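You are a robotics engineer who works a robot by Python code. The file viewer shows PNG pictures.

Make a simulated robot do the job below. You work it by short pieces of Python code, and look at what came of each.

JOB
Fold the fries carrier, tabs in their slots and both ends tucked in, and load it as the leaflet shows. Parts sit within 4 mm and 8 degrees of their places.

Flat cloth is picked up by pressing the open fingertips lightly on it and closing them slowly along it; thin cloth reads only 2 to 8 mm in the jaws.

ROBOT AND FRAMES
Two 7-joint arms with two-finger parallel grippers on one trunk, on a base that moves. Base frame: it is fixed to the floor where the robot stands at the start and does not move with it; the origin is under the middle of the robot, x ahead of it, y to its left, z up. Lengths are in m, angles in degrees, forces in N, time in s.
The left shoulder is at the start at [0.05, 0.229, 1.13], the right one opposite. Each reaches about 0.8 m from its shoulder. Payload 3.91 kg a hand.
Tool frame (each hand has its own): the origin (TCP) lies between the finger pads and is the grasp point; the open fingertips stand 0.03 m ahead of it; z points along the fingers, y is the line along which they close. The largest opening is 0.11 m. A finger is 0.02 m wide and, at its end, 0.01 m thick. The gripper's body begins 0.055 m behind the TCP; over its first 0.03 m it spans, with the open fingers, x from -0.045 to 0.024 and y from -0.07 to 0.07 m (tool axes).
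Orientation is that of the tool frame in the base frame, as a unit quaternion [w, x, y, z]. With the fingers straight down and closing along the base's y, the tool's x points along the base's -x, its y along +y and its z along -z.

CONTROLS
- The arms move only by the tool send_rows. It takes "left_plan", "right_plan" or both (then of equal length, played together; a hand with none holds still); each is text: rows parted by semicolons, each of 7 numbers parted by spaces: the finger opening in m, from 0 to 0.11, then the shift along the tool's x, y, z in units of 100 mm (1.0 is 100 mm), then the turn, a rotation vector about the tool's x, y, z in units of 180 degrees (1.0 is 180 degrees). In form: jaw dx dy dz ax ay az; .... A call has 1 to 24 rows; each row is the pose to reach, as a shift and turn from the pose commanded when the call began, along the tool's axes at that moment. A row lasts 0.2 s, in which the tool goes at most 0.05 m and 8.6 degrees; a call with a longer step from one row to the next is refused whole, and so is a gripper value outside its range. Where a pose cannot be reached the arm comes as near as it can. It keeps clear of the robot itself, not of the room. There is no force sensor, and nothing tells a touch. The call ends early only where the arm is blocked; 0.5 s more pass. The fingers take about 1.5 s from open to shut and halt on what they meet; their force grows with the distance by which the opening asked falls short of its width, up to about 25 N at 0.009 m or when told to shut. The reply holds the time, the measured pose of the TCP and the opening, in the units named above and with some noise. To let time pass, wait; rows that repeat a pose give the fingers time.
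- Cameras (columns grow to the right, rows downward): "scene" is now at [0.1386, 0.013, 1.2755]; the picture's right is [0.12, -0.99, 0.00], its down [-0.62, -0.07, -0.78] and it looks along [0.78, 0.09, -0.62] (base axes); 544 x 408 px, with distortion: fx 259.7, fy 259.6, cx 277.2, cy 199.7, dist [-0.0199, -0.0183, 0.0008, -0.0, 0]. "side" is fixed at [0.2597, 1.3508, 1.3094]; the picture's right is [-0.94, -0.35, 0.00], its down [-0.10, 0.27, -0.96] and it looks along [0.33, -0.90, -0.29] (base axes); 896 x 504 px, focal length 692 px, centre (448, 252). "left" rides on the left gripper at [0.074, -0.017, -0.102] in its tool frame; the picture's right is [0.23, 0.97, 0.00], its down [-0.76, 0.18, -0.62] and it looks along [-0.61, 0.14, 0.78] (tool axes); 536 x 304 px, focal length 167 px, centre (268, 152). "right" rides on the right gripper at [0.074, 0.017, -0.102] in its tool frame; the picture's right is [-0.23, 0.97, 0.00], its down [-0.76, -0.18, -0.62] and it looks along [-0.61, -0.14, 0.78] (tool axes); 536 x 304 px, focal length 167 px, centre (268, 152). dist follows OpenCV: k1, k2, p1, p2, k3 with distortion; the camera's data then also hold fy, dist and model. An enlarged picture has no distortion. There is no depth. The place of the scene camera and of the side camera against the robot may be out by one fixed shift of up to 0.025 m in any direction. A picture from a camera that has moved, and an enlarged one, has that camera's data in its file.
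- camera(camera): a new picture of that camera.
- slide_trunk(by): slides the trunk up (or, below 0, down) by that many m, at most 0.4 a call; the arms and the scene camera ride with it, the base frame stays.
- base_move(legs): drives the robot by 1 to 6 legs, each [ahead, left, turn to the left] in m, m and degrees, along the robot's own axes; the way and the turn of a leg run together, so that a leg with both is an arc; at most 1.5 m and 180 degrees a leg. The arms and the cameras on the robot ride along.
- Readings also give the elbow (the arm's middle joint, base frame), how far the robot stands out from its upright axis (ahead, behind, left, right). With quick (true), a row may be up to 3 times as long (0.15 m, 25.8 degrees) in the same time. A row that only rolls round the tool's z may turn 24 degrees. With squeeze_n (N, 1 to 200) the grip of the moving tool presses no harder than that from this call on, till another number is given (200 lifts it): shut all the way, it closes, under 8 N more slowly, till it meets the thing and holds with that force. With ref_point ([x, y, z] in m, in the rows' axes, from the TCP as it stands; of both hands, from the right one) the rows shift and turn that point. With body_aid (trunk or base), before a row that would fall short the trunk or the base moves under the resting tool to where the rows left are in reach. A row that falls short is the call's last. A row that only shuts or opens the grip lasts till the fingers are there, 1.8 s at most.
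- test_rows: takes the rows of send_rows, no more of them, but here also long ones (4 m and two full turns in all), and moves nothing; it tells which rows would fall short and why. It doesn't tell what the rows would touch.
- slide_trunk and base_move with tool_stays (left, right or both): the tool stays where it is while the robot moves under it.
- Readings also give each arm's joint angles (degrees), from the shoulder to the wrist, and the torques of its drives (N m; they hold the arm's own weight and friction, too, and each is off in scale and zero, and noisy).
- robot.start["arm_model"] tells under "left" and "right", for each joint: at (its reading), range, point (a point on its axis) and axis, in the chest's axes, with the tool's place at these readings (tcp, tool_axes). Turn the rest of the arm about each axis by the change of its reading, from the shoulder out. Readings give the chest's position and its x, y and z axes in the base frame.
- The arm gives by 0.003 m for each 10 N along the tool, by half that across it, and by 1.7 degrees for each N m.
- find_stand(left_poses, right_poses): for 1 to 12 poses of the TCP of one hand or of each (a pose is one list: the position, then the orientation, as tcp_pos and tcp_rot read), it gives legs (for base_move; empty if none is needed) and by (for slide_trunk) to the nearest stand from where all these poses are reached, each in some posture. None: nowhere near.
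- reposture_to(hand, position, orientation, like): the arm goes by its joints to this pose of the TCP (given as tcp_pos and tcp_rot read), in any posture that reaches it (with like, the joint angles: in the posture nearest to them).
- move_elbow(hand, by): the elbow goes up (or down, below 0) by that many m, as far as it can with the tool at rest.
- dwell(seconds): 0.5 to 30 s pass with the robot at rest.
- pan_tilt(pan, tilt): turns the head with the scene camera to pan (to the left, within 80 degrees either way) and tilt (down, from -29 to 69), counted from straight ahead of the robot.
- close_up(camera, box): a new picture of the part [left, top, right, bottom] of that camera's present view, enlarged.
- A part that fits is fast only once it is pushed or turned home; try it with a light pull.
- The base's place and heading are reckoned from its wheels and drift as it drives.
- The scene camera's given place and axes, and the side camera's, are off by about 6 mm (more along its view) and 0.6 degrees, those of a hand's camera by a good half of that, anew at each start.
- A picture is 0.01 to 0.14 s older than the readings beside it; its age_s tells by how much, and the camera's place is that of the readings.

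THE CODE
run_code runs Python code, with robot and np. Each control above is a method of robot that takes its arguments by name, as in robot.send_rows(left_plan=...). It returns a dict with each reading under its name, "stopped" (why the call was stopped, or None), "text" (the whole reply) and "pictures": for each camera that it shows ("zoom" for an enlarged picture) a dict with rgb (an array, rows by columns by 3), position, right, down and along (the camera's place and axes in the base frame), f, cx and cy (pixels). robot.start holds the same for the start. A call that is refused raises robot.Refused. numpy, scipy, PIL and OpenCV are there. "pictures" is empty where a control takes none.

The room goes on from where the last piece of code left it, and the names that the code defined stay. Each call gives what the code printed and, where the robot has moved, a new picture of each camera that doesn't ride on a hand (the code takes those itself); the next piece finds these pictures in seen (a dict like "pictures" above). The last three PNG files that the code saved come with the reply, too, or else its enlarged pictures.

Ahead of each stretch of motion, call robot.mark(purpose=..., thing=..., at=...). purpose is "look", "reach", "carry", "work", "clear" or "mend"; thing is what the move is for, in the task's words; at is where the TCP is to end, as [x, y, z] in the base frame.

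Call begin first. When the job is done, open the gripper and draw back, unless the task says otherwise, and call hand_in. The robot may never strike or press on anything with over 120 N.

Request:
begin()

```text
The code runs in /workdir/runs/start0.
t: 0.0
left_tcp_pos: [0.3104, 0.1656, 1.0831]
left_tcp_rot: [0.001, 0.0, 1.0, 0.001]
left_opening: 0.1101
left_joint angles: [109.7, 49.8, -79.9, 127.8, 115.9, -101.4, 81.8]
left_joint torques: [11.91, -0.64, 5.94, -1.39, 0.24, -0.03, 0.01]
left_elbow: [0.2519, 0.4559, 1.2049]
right_tcp_pos: [0.4122, -0.0595, 1.0959]
right_tcp_rot: [0.0, 0.0, 1.0, 0.0]
right_opening: 0.1101
right_joint angles: [103.7, 23.9, -78.2, 98.3, -74.6, 105.0, -102.3]
right_joint torques: [13.28, 0.51, 5.63, -0.77, -0.07, -0.06, -0.08]
right_elbow: [0.3323, -0.337, 1.2004]
trunk travel left (down, up): [-0.35, 0.153]
robot x, y, heading: [-0.0005, -0.0006, 0.1]
stands out: [0.457, 0.295, 0.516, 0.398]
chest position: [0.0002, -0.0019, 1.1306]
chest axes: [[1.0, 0.0, 0.0], [0.0, 1.0, 0.0], [0.0, 0.0, 1.0]]
head pan, tilt: [6.8, 38.6]
at 0 s; pictures: scene, side
```

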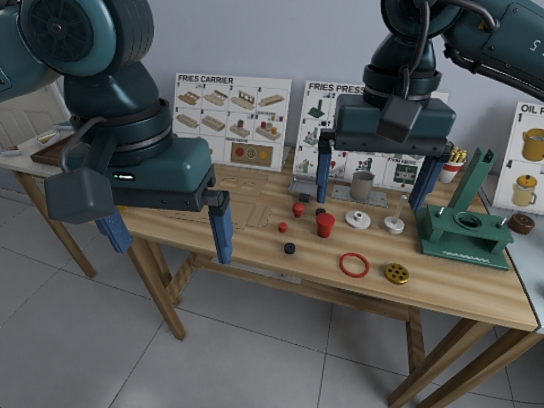

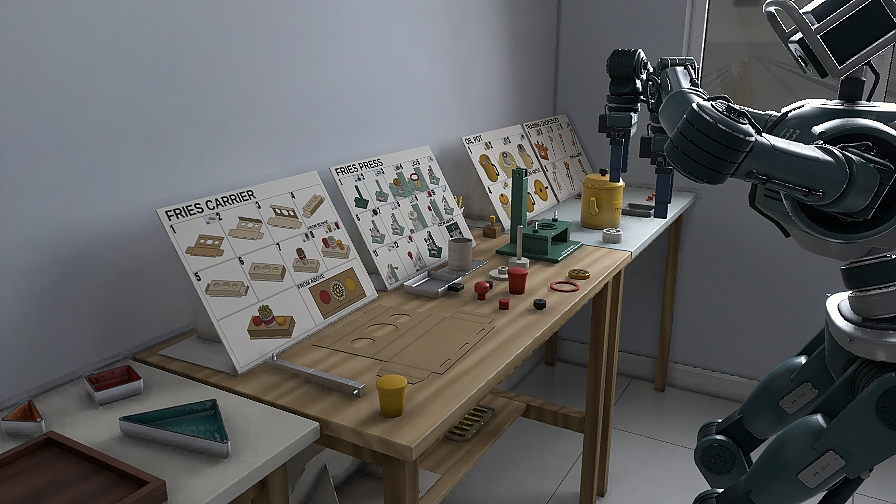

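```python
from PIL import Image
import cv2
def save(p,name,scale=1):
    im=Image.fromarray(p['rgb'])
    if scale!=1: im=im.resize((int(im.width*scale),int(im.height*scale)),Image.LANCZOS)
    im.save(name)
r=robot.close_up(camera='scene',box=[165,65,305,175]); save(r['pictures']['zoom'],'a.png'); print(r['text'])
print({k:v for k,v in r['pictures']['zoom'].items() if k!='rgb'}, r['pictures']['zoom']['rgb'].shape)
r=robot.close_up(camera='side',box=[150,165,390,380]); save(r['pictures']['zoom'],'b.png');print(r['pictures']['zoom']['rgb'].shape)
r=robot.close_up(camera='side',box=[290,270,530,420]); save(r['pictures']['zoom'],'c.png')
print(robot.start.keys()); print(robot.start['arm_model'])
```

```text
3.66 times; it has an f, cx and cy of its own
{'position': array([0.1386, 0.013 , 1.2755]), 'right': array([ 0.1185, -0.993 ,  0.    ]), 'down': array([-0.6194, -0.0739, -0.7816]), 'along': array([ 0.7761,  0.0926, -0.6238]), 'f': 949.7, 'cx': 428.8, 'cy': 500.0, 'age_s': 0.034} (410, 544, 3)
(504, 896, 3)
dict_keys(['stopped', 'text', 't', 'left_tcp_pos', 'left_tcp_rot', 'left_opening', 'left_joint angles', 'left_joint torques', 'left_elbow', 'right_tcp_pos', 'right_tcp_rot', 'right_opening', 'right_joint angles', 'right_joint torques', 'right_elbow', 'trunk travel left (down, up)', 'robot x, y, heading', 'stands out', 'chest position', 'chest axes', 'head pan, tilt', 'pictures', 'arm_model'])
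{'left': {'at': [109.71, 49.79, -79.91, 127.83, 115.93, -101.35, 81.81], 'range': [[-66.0, 170.0], [-23.0, 147.0], [-147.0, 147.0], [2.0, 144.0], [-164.0, 164.0], [-115.0, 115.0], [-172.0, 172.0]], 'point': [[0.05, 0.1646, 0.0], [0.05, 0.229, 0.0], [0.1065, 0.3, 0.0203], [0.2514, 0.453, 0.0759], [0.2823, 0.3642, 0.1034], [0.3108, 0.1662, 0.1435], [0.3108, 0.1662, 0.0885]], 'axis': [[0.0, -1.0, 0.0], [-0.3373, 0.0, 0.9414], [-0.6077, -0.7637, -0.2177], [0.458, -0.113, -0.8817], [-0.1397, 0.9704, -0.197], [-0.9898, -0.1425, 0.0001], [0.0, 0.0002, 1.0]], 'slides': [False, False, False, False, False, False, False], 'tcp': [0.3108, 0.1662, -0.0465], 'tool_axes': [[-1.0, -0.0001, 0.0], [-0.0001, 1.0, -0.0002], [0.0, -0.0002, -1.0]]}, 'right': {'at': [103.74, 23.9, -78.25, 98.26, -74.58, 104.97, -102.29], 'range': [[-66.0, 170.0], [-23.0, 147.0], [-147.0, 147.0], [2.0, 144.0], [-164.0, 164.0], [-115.0, 115.0], [-172.0, 172.0]], 'point': [[0.05, -0.1646, 0.0], [0.05, -0.229, 0.0], [0.1326, -0.2667, 0.0202], [0.3321, -0.3367, 0.0731], [0.3704, -0.2515, 0.103], [0.4123, -0.0589, 0.1556], [0.4123, -0.0589, 0.1006]], 'axis': [[0.0, -1.0, 0.0], [0.2375, 0.0, -0.9714], [0.8881, -0.4051, 0.2171], [-0.3126, -0.1862, 0.9314], [0.2057, 0.944, 0.2578], [-0.9771, 0.2129, 0.0], [-0.0002, -0.0006, -1.0]], 'slides': [False, False, False, False, False, False, False], 'tcp': [0.4123, -0.059, -0.0344], 'tool_axes': [[-1.0, 0.0001, 0.0002], [0.0001, 1.0, -0.0006], [-0.0002, -0.0006, -1.0]]}}
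at 0 s; pictures: a.png, b.png, c.png
```

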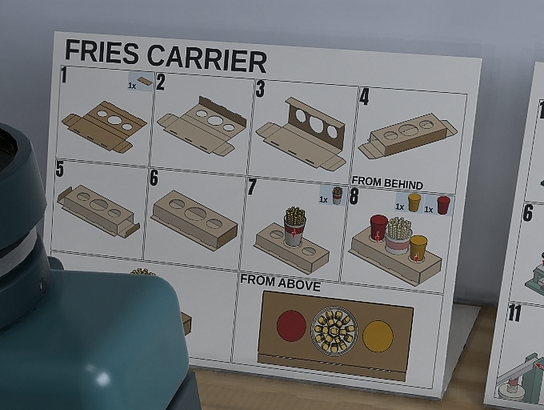

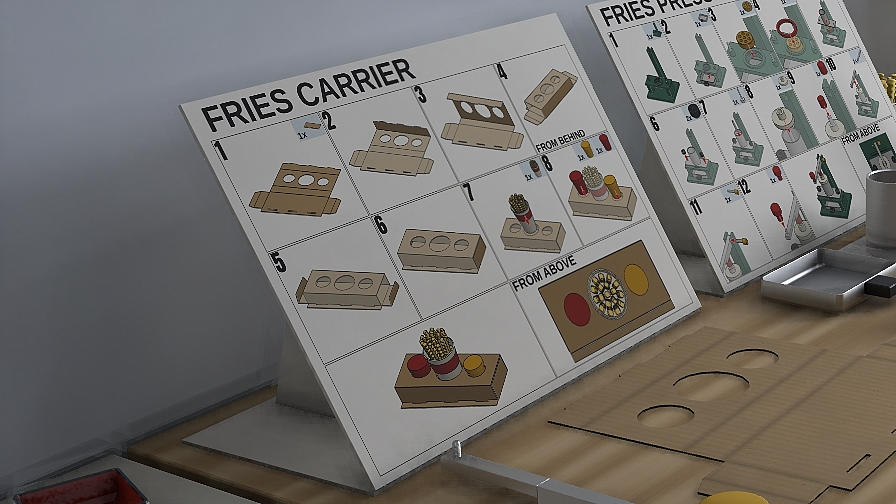

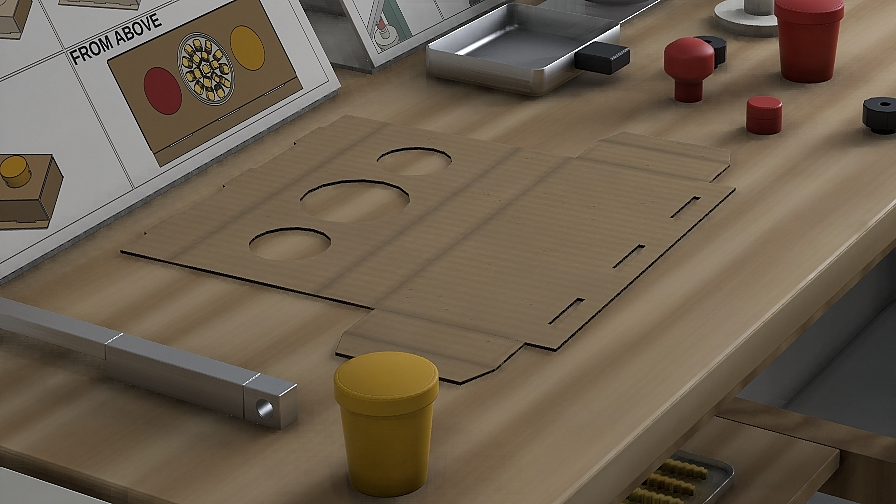

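```python
r=robot.close_up(camera='scene',box=[172,78,237,125]); save(r['pictures']['zoom'],'a.png',2); print(r['text'])
r=robot.close_up(camera='scene',box=[225,80,295,130]); save(r['pictures']['zoom'],'b.png',2)
r=robot.close_up(camera='scene',box=[215,108,295,168]); save(r['pictures']['zoom'],'c.png',2)
```

```text
8.22 times; it has an f, cx and cy of its own
at 0 s; pictures: a.png, b.png, c.png
```

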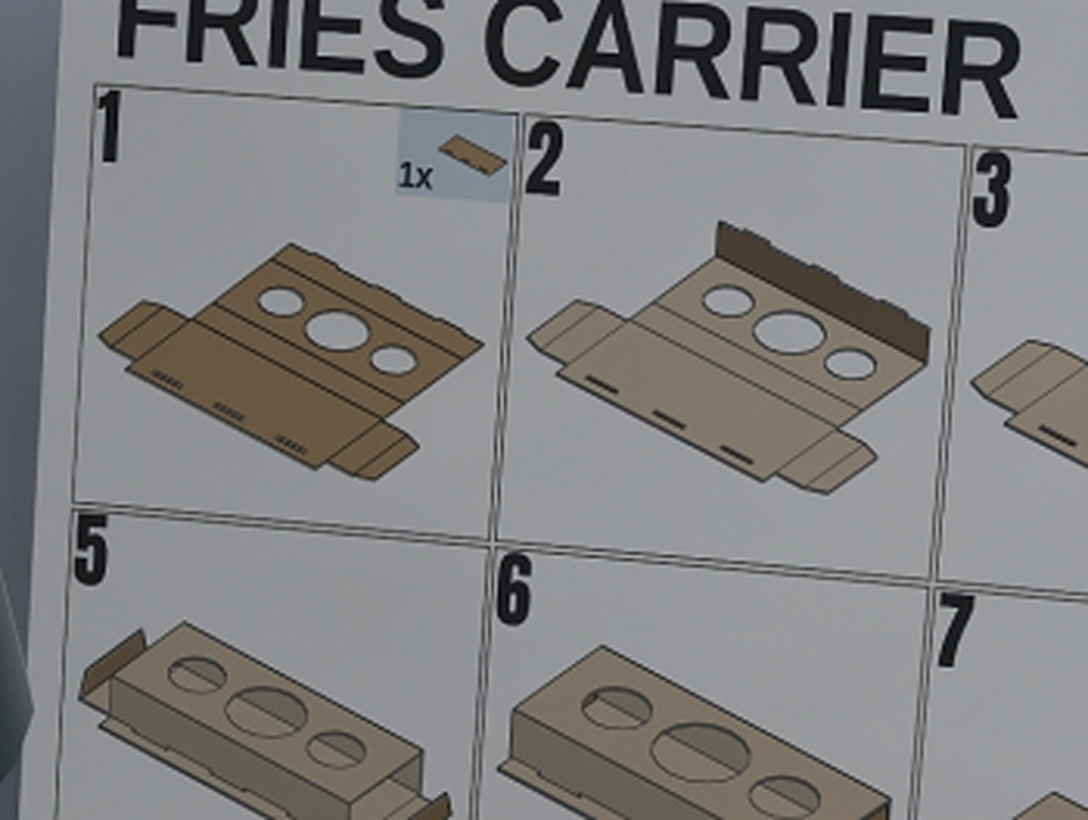

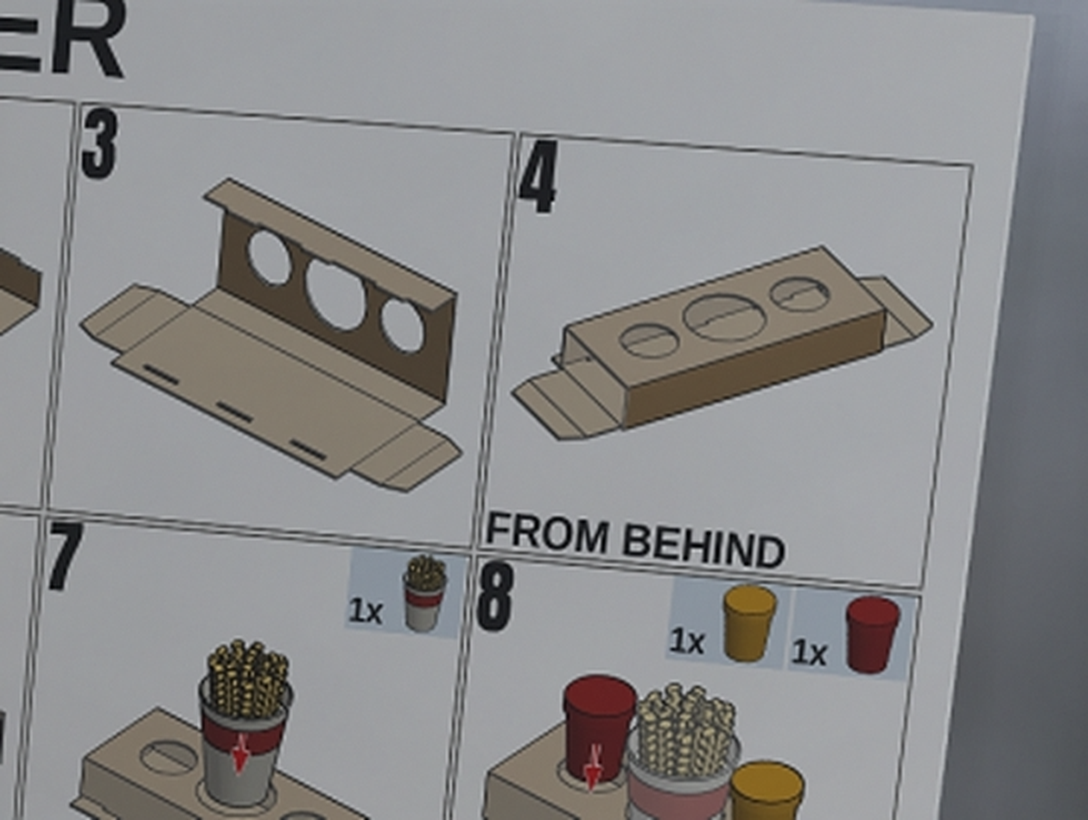

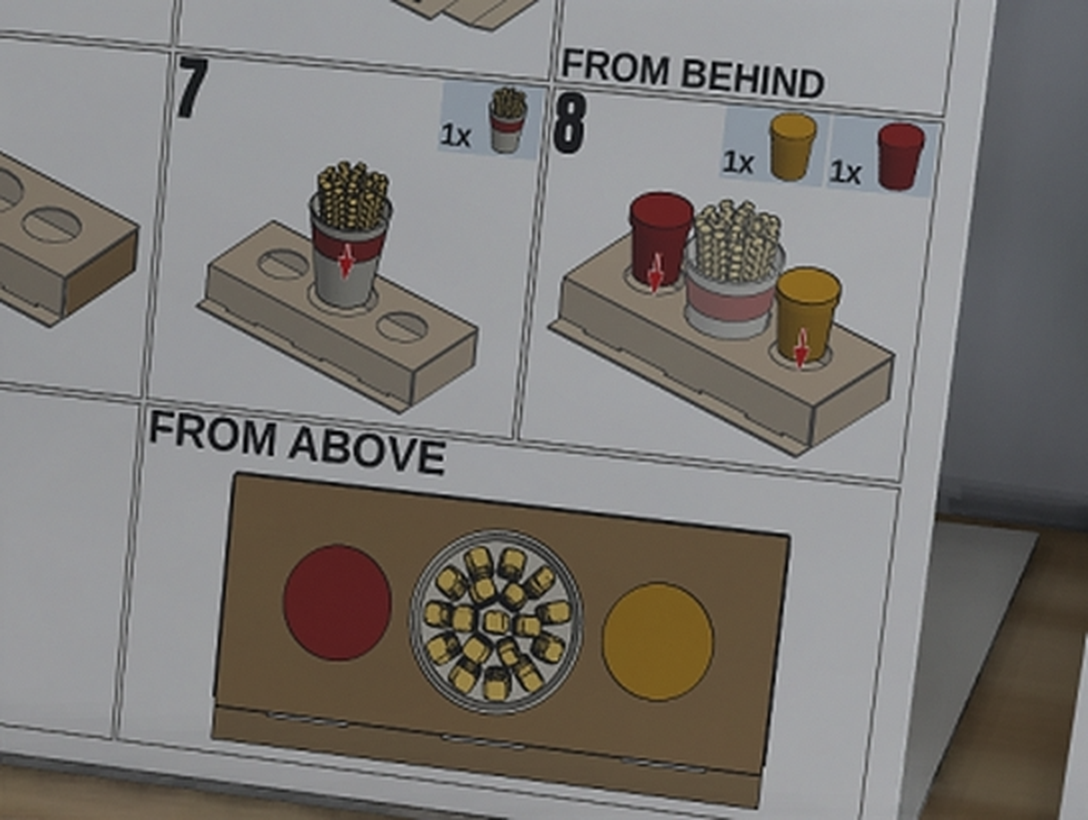

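```python
r=robot.close_up(camera='side',box=[170,195,280,275]); save(r['pictures']['zoom'],'a.png',1.5); print(r['text'])
r=robot.close_up(camera='side',box=[240,180,360,270]); save(r['pictures']['zoom'],'b.png',1.5)
r=robot.close_up(camera='side',box=[200,255,380,355]); save(r['pictures']['zoom'],'c.png',1.5)
```

```text
6.30 times; it has an f, cx and cy of its own
at 0 s; pictures: a.png, b.png, c.png
```

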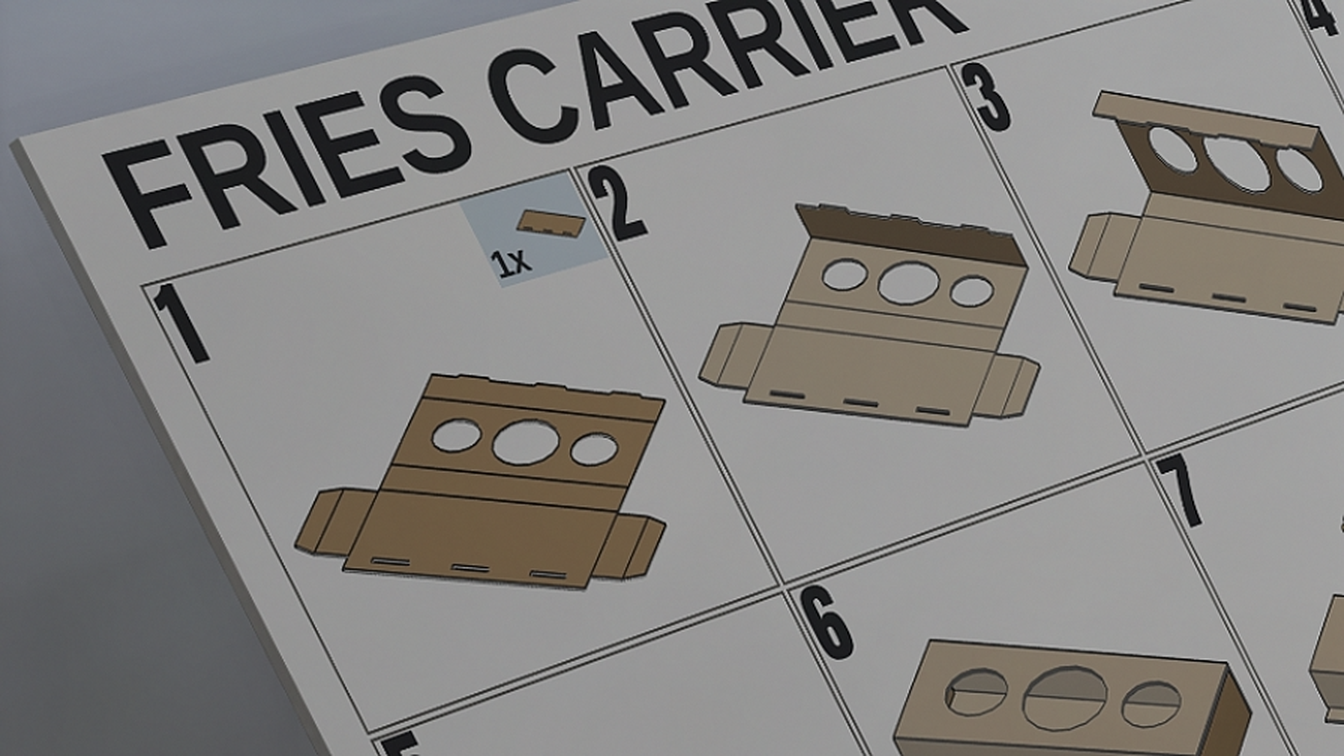

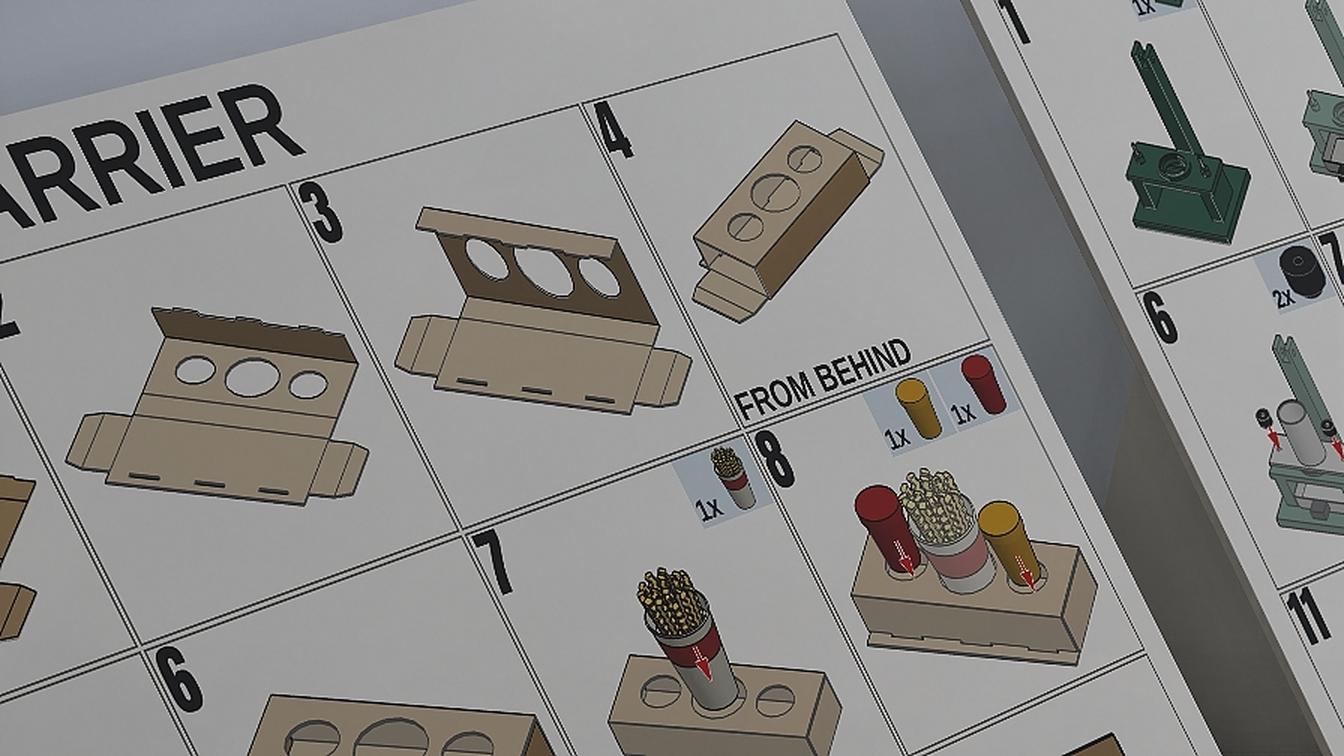

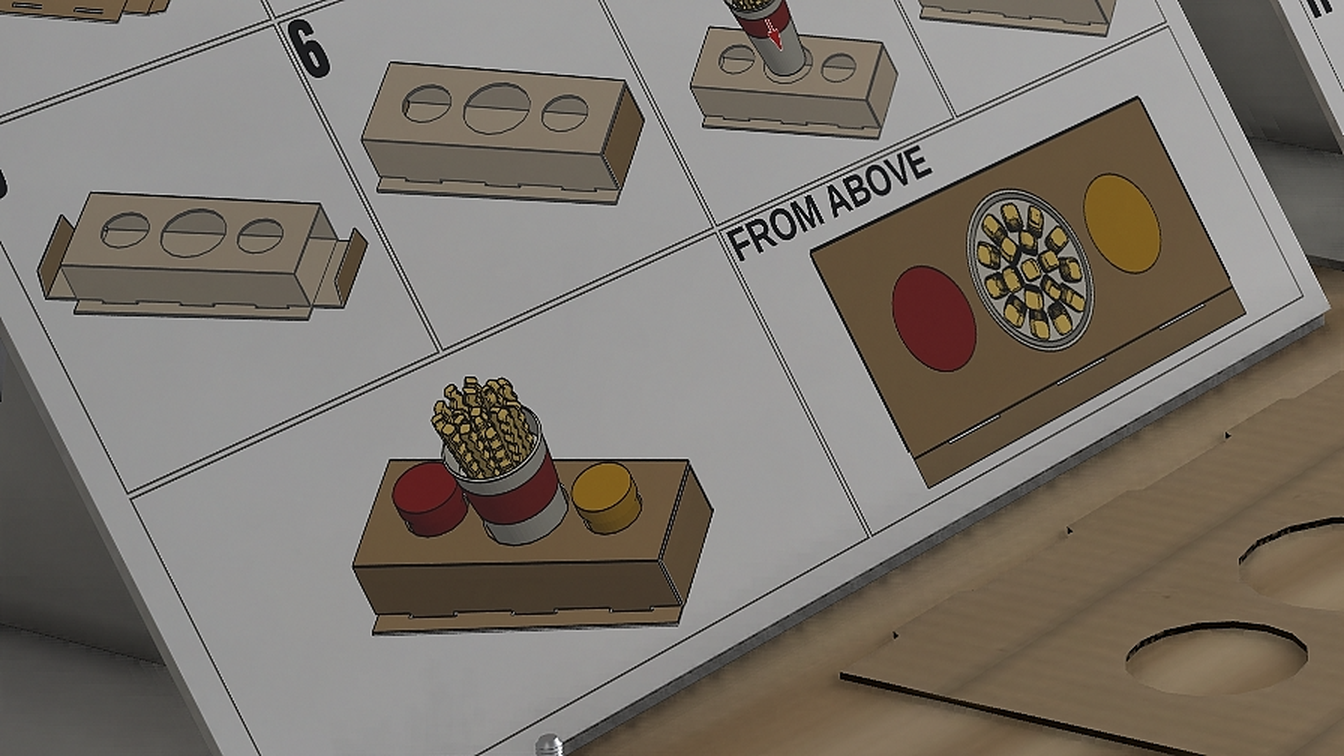

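```python
L=robot.camera(camera='left')['pictures']['left']; save(L,'a.png',2)
R=robot.camera(camera='right')['pictures']['right']; save(R,'b.png',2)
S=robot.camera(camera='scene')['pictures']['scene']; save(S,'c.png',2.5)
for p in (L,R,S): print({k:v for k,v in p.items() if k!='rgb'})
print({k:v for k,v in robot.start['pictures']['side'].items() if k!='rgb'})
```

```text
{'position': array([0.2372, 0.1469, 1.1853]), 'right': array([-2.284e-01,  9.736e-01, -6.000e-04]), 'down': array([0.7614, 0.179 , 0.623 ]), 'along': array([ 0.6067,  0.1418, -0.7822]), 'f': 167.3, 'cx': 268.0, 'cy': 152.0, 'age_s': 0.021}
{'position': array([ 0.3385, -0.0428,  1.1966]), 'right': array([ 2.264e-01,  9.740e-01, -3.000e-04]), 'down': array([ 0.7618, -0.1769,  0.6232]), 'along': array([ 0.607 , -0.1413, -0.7821]), 'f': 167.3, 'cx': 268.0, 'cy': 152.0, 'age_s': 0.021}
{'position': array([0.1386, 0.013 , 1.2755]), 'right': array([ 0.1185, -0.993 ,  0.    ]), 'down': array([-0.6194, -0.0739, -0.7816]), 'along': array([ 0.7761,  0.0926, -0.6238]), 'f': 259.7, 'cx': 277.2, 'cy': 199.7, 'fy': 259.6, 'dist': array([-0.0199, -0.0183,  0.0008, -0.    ,  0.    ]), 'model': 'radial', 'age_s': 0.034}
{'position': array([0.2597, 1.3508, 1.3094]), 'right': array([-0.9381, -0.3464,  0.    ]), 'down': array([-0.1006,  0.2723, -0.957 ]), 'along': array([ 0.3315, -0.8977, -0.2902]), 'f': 692.4, 'cx': 448.0, 'cy': 252.0, 'age_s': 0.051}
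at 0 s; pictures: a.png, b.png, c.png
```

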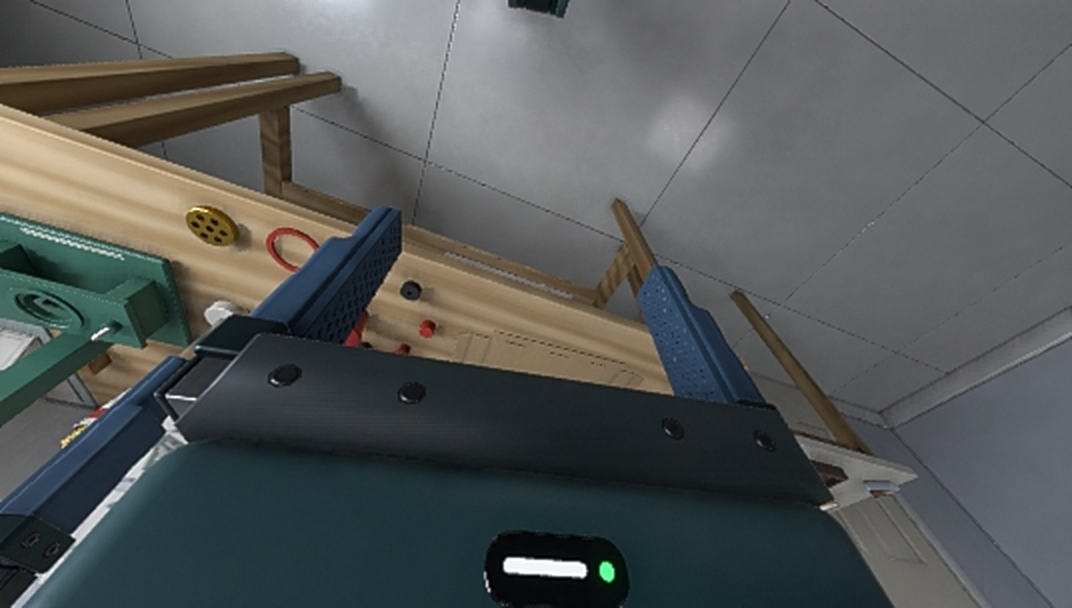

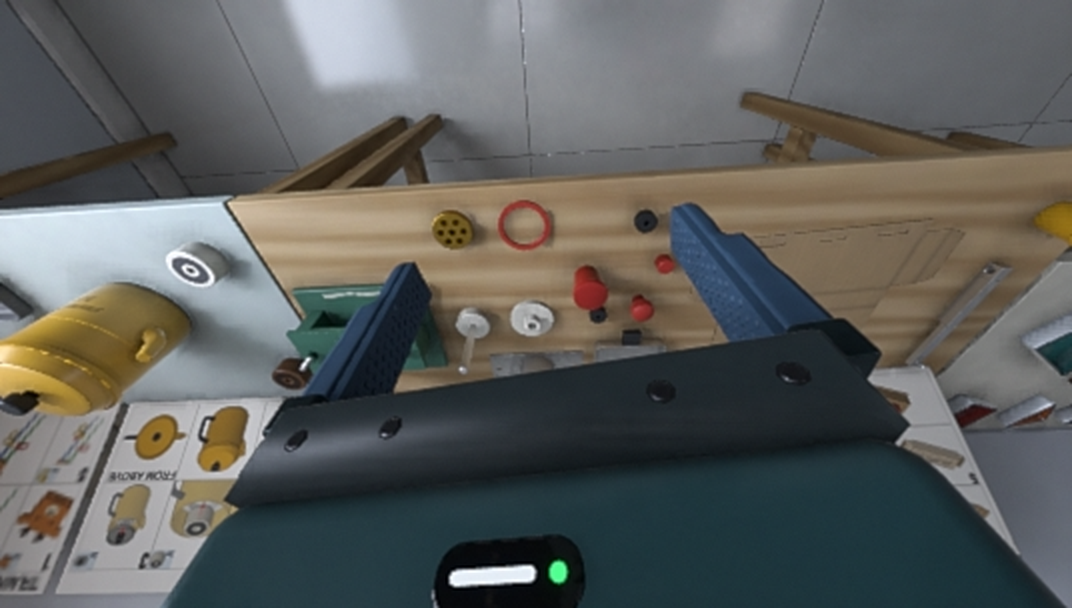

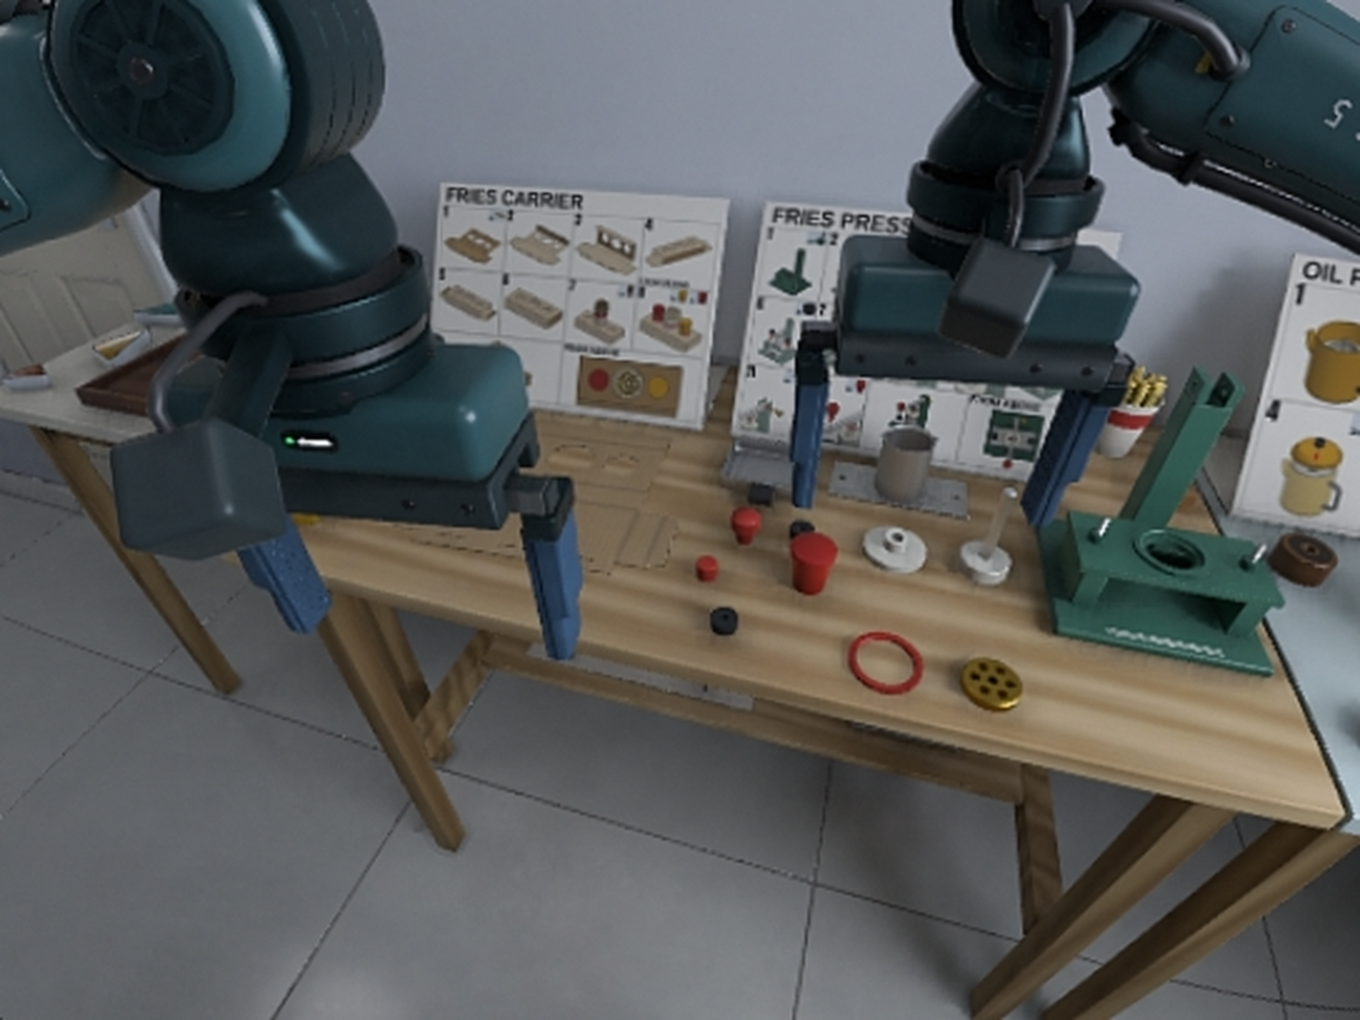

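```python
import os, pickle
from scipy.spatial.transform import Rotation as Rot
from scipy.optimize import least_squares
def ray(p,u,v):
    x=(u-p['cx'])/p['f']; y=(v-p['cy'])/p.get('fy',p['f'])
    if 'dist' in p and p['dist'] is not None:
        pts=cv2.undistortPoints(np.array([[[x,y]]],dtype=np.float64),np.eye(3),np.array(p['dist'],dtype=np.float64))
        x,y=pts[0,0]
    d=np.array(p['along'])+x*np.array(p['right'])+y*np.array(p['down'])
    return np.array(p['position']),d/np.linalg.norm(d)
def proj(p,P):
    P=np.atleast_2d(np.array(P,float))-np.array(p['position'])
    z=P@np.array(p['along']); x=P@np.array(p['right'])/z; y=P@np.array(p['down'])/z
    if 'dist' in p and p['dist'] is not None:
        k1,k2,p1,p2,k3=p['dist']; r2=x*x+y*y; s=1+k1*r2+k2*r2**2+k3*r2**3
        x,y=x*s+2*p1*x*y+p2*(r2+2*x*x), y*s+p1*(r2+2*y*y)+2*p2*x*y
    return np.stack([p['cx']+p['f']*x,p['cy']+p.get('fy',p['f'])*y],1)
def onz(p,u,v,z):
    o,d=ray(p,u,v); return o+d*(z-o[2])/d[2]
def tri(*obs):
    A=np.zeros((3,3));b=np.zeros(3);rs=[]
    for p,u,v in obs:
        o,d=ray(p,u,v);M=np.eye(3)-np.outer(d,d);A+=M;b+=M@o;rs.append((o,M))
    X=np.linalg.solve(A,b)
    return X,[round(float(np.linalg.norm(M@(X-o))),4) for o,M in rs]
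def zoom(cam,box,name=None,scale=1):
    p=robot.close_up(camera=cam,box=[int(b) for b in box])['pictures']['zoom']
    if name: save(p,name,scale)
    return p
np.set_printoptions(precision=4,suppress=True,linewidth=150)
Z1=zoom('side',[305,290,505,395],'a.png',1.5)
Z2=zoom('scene',[205,160,345,265],'b.png',2.5)
Z3=zoom('right',[350,80,536,190],'c.png',2.5)
for p in (Z1,Z2,Z3): print(p['rgb'].shape,{k:v for k,v in p.items() if k!='rgb'})
```

```text
(504, 896, 3) {'position': array([0.2597, 1.3508, 1.3094]), 'right': array([-0.9381, -0.3464,  0.    ]), 'down': array([-0.1006,  0.2723, -0.957 ]), 'along': array([ 0.3315, -0.8977, -0.2902]), 'f': 3101.8, 'cx': 640.6, 'cy': -153.4, 'age_s': 0.051}
(410, 544, 3) {'position': array([0.1386, 0.013 , 1.2755]), 'right': array([ 0.1185, -0.993 ,  0.    ]), 'down': array([-0.6194, -0.0739, -0.7816]), 'along': array([ 0.7761,  0.0926, -0.6238]), 'f': 1006.4, 'cx': 280.5, 'cy': 155.0, 'age_s': 0.034}
(304, 536, 3) {'position': array([ 0.3385, -0.0428,  1.1966]), 'right': array([ 0.2264,  0.974 , -0.0003]), 'down': array([ 0.7618, -0.1769,  0.6232]), 'along': array([ 0.607 , -0.1413, -0.7821]), 'f': 462.4, 'cx': -204.7, 'cy': 199.0, 'age_s': 0.021}
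at 0 s; pictures: a.png, b.png, c.png
```

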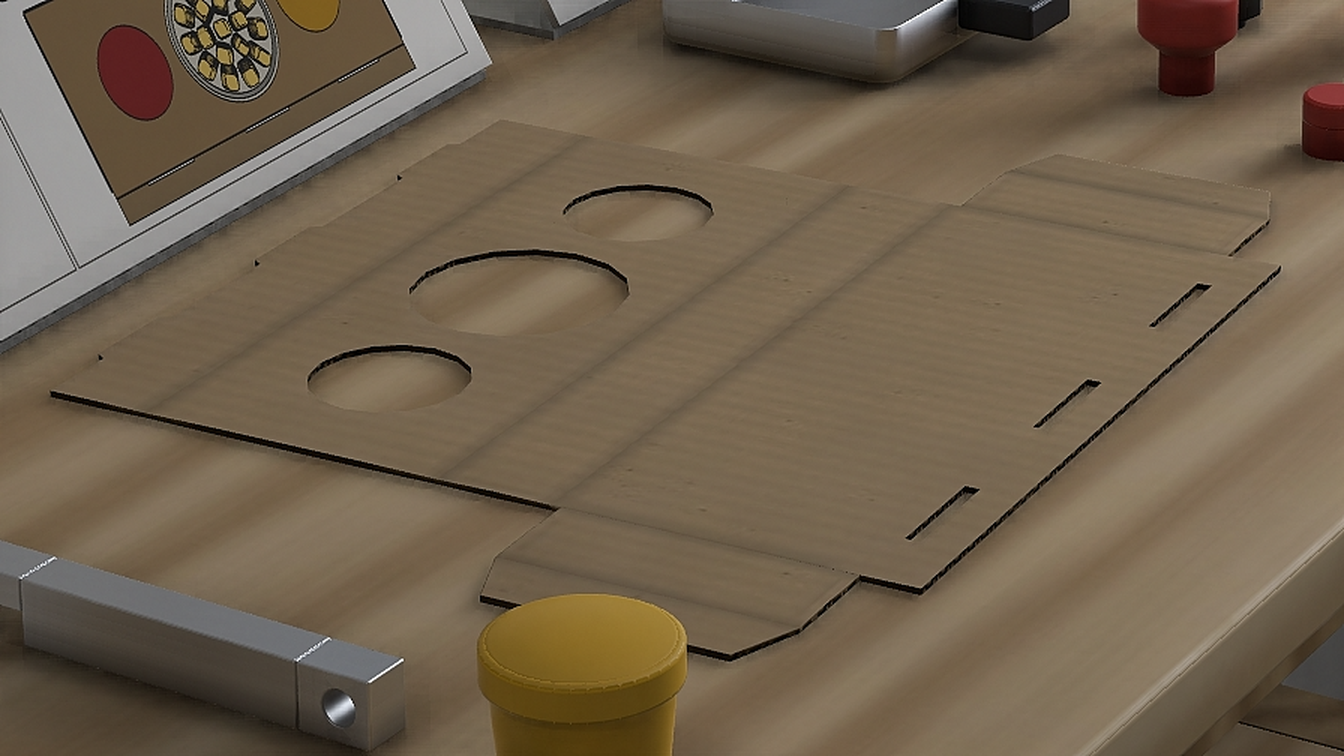

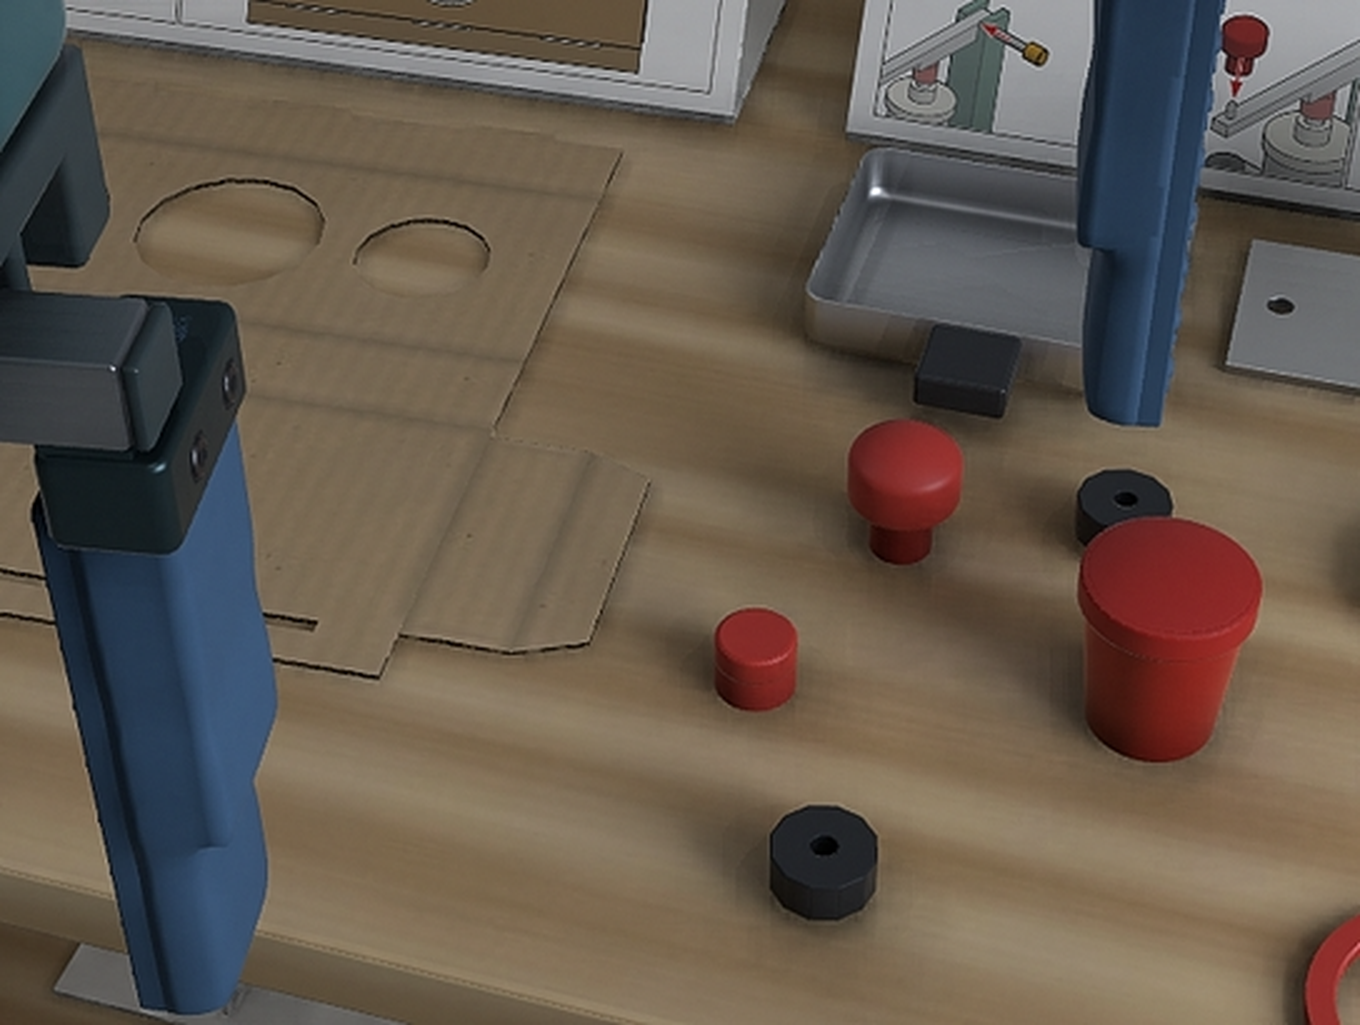

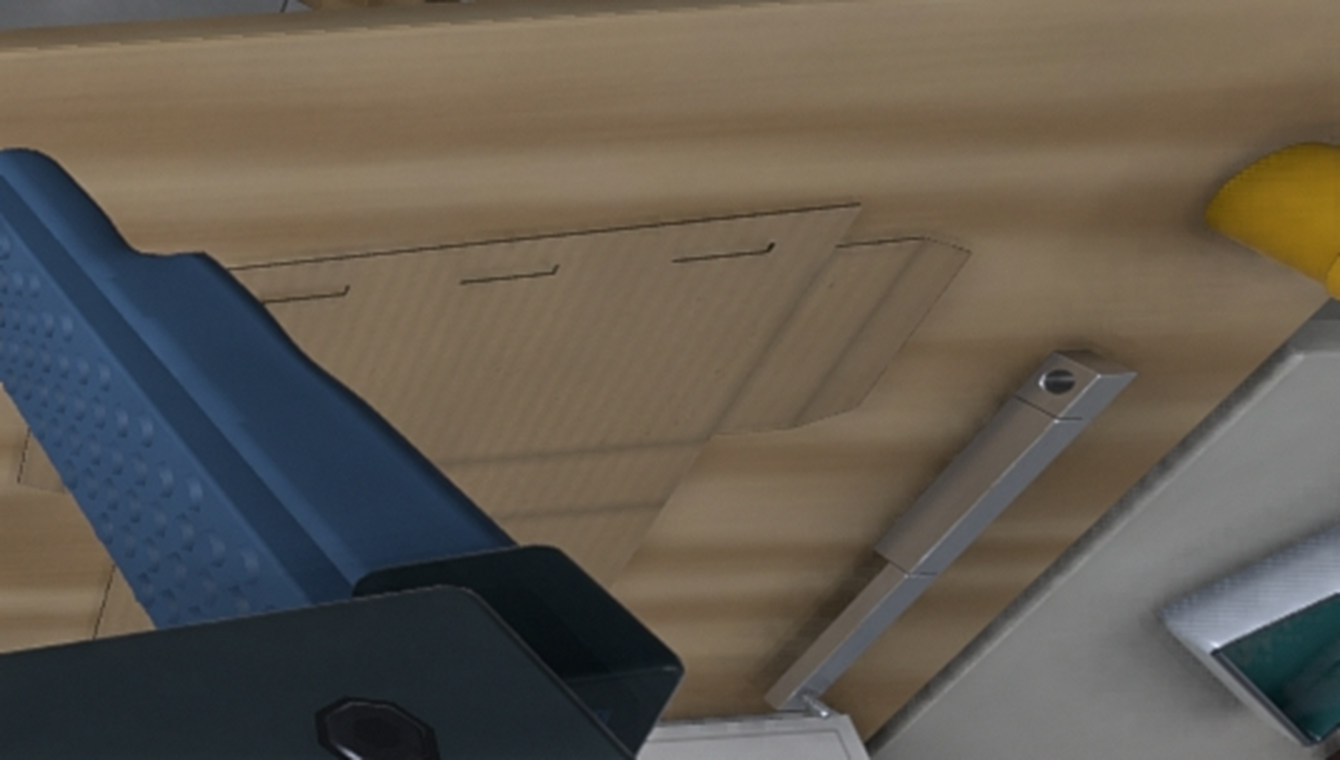

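```python
s1=lambda u,v:(Z1,u/1.5,v/1.5); s2=lambda u,v:(Z2,u/2.5,v/2.5); s3=lambda u,v:(Z3,u/2.5,v/2.5)
print('front right corner',tri(s1(1280,266),s2(379,675)))
print('far right corner',tri(s1(501,120),s2(622,151)))
print('flap R far',tri(s1(1060,154),s2(650,482)))
print('flap R near',tri(s1(1270,191),s2(590,642)))
print('flap R root far',tri(s1(960,205),s2(494,435)))
print('front left',tri(s1(921,589),s3(860,205)))
print('flapL near',tri(s1(730,654),s3(970,252)))
print('flapL far',tri(s1(481,596),s3(860,406)))
print('flapL root',tri(s1(556,507),s3(712,436)))
print('flapL root near',tri(s1(860,576),s3(836,247)))
```

```text
front right corner (array([0.6054, 0.1572, 0.7876]), [0.0039, 0.0039])
far right corner (array([0.8663, 0.1284, 0.788 ]), [0.0045, 0.0045])
flap R far (array([0.6936, 0.0951, 0.7872]), [0.004, 0.004])
flap R near (array([0.6248, 0.1024, 0.7874]), [0.004, 0.004])
flap R root far (array([0.7082, 0.1446, 0.7878]), [0.0044, 0.0044])
front left (array([0.6229, 0.4033, 0.7984]), [0.0039, 0.0039])
flapL near (array([0.6525, 0.4511, 0.7995]), [0.0041, 0.0041])
flapL far (array([0.7207, 0.4438, 0.7998]), [0.0048, 0.0048])
flapL root (array([0.7249, 0.3921, 0.799 ]), [0.0047, 0.0047])
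flapL root near (array([0.6393, 0.4021, 0.7988]), [0.0042, 0.0042])
at 0 s; pictures: none, as the robot has not moved
```

```python
F1=zoom('side',[570,100,730,225],'a.png',1.5)
F2=zoom('scene',[300,120,460,220],'b.png',2.5)
F3=zoom('scene',[85,170,245,280],'c.png',2.5)
def state():
    r=robot.camera(camera='side'); return r
r=robot.camera(camera='side'); print(r.keys()); print(r['text'])
```

```text
dict_keys(['stopped', 'text', 'taken', 'pictures'])
taken
at 0 s; pictures: a.png, b.png, c.png
```

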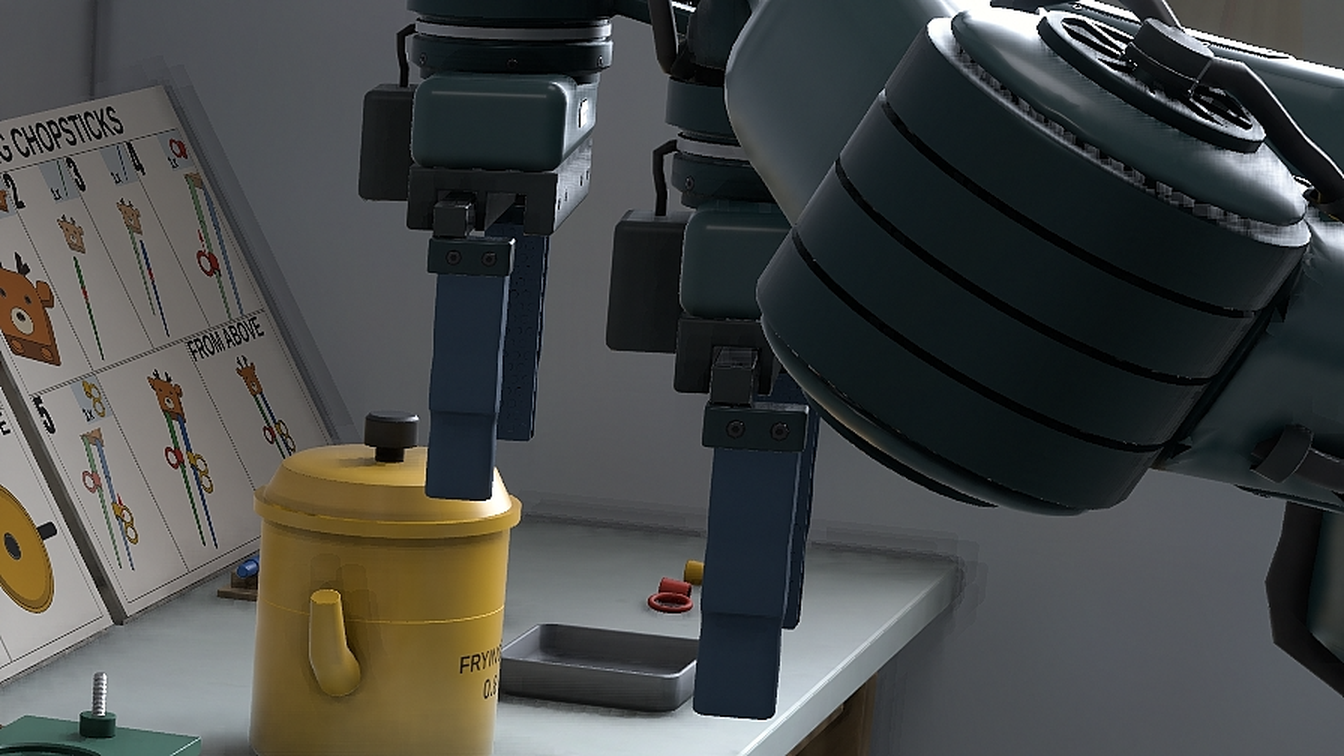

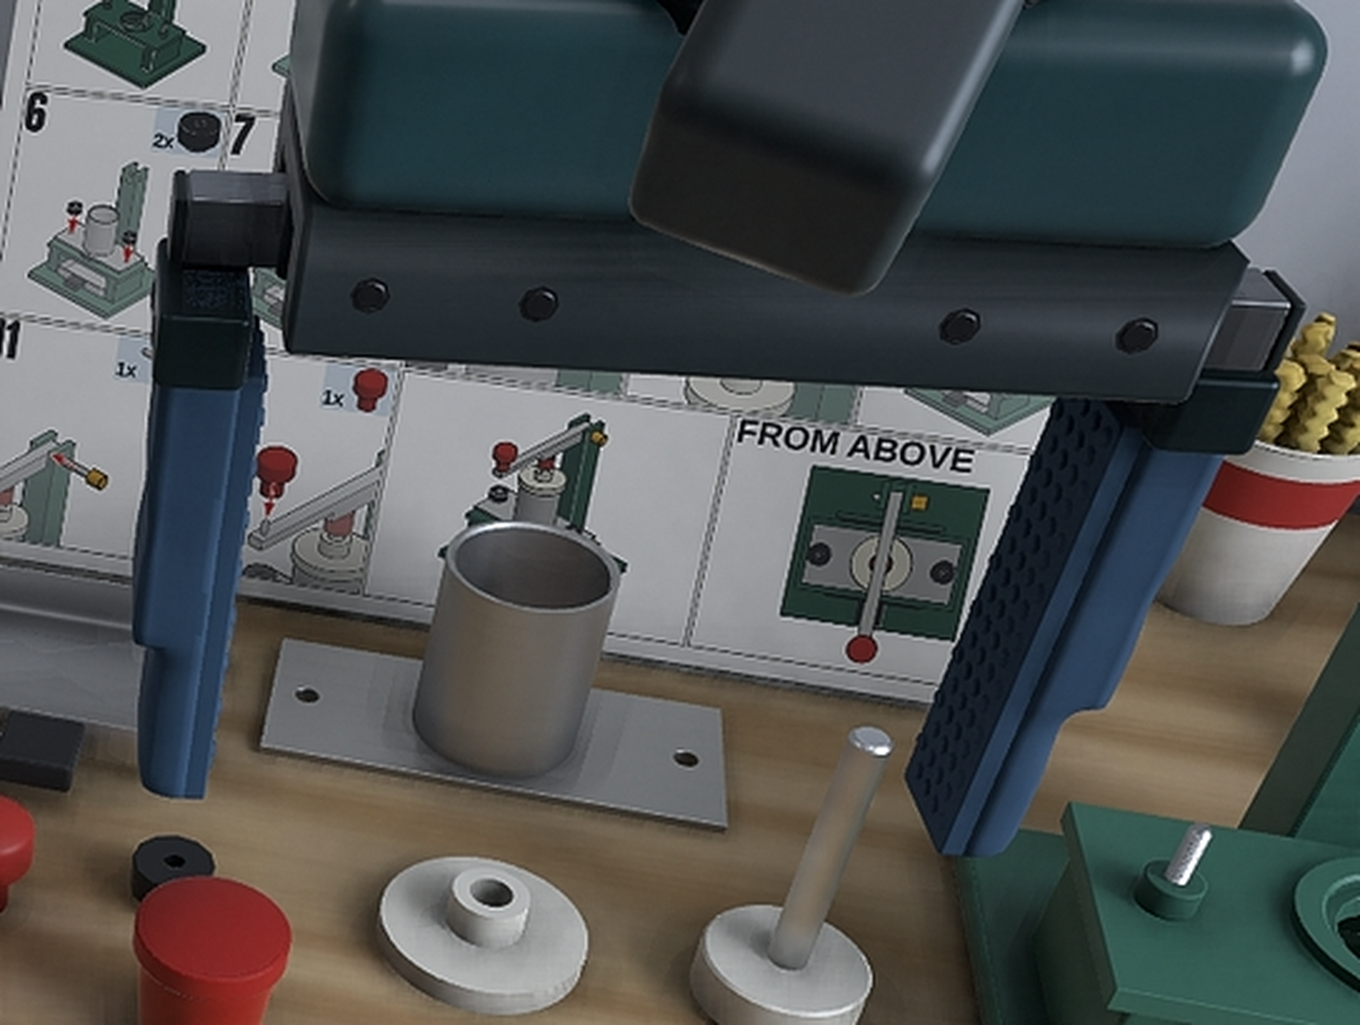

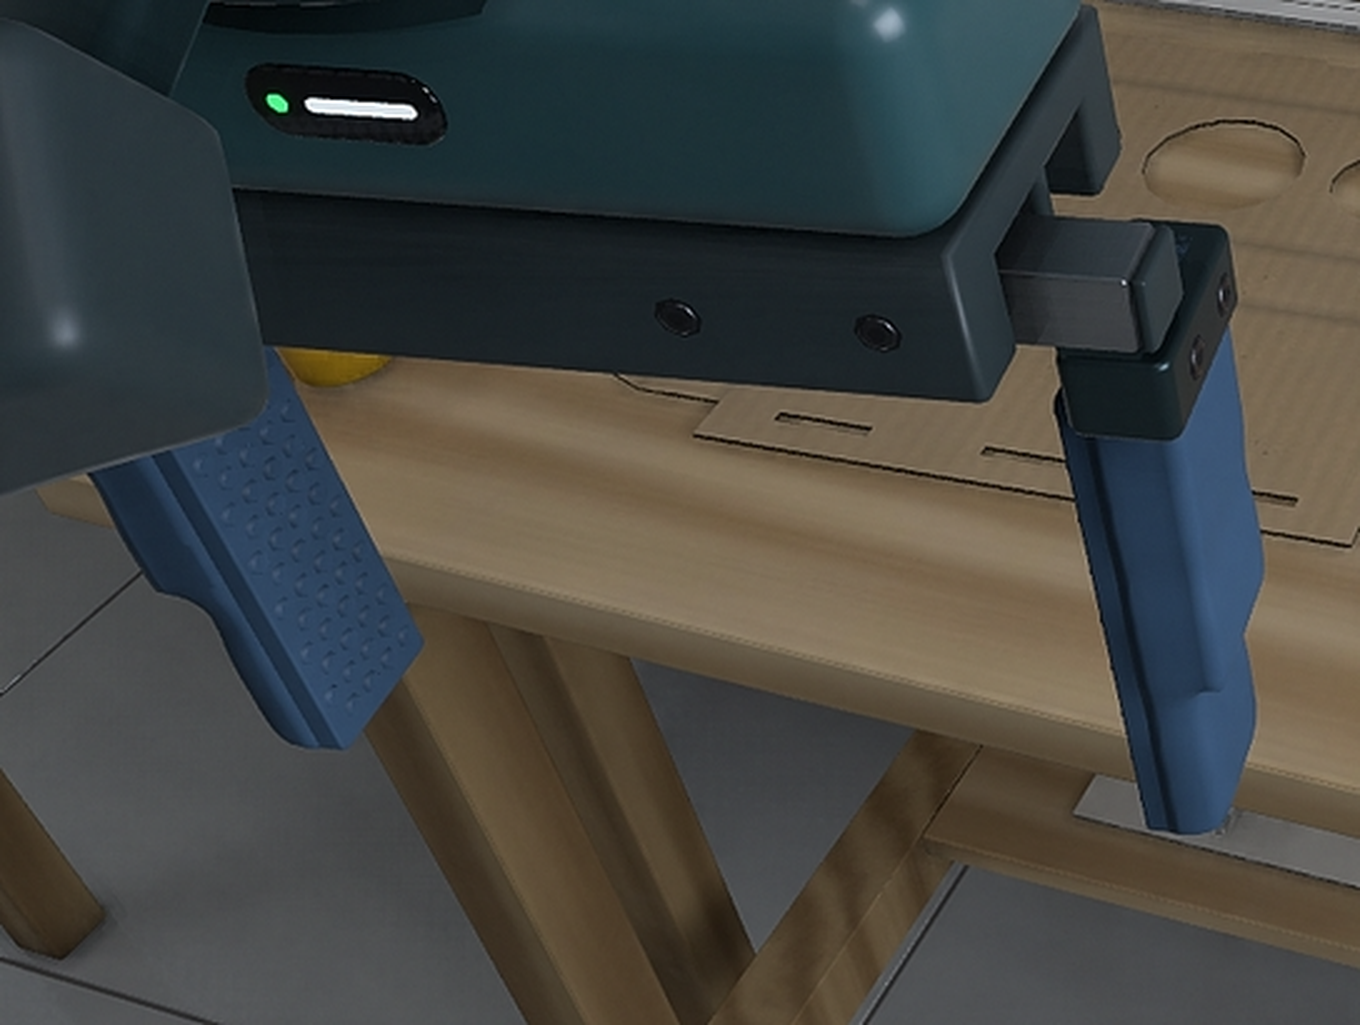

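```python
H1=zoom('left',[150,70,370,190],'a.png',2.5)
H2=zoom('right',[170,70,390,190],'b.png',2.5)
F4=zoom('side',[440,215,640,325],'c.png',1.5)
```

```text
at 0 s; pictures: a.png, b.png, c.png
```

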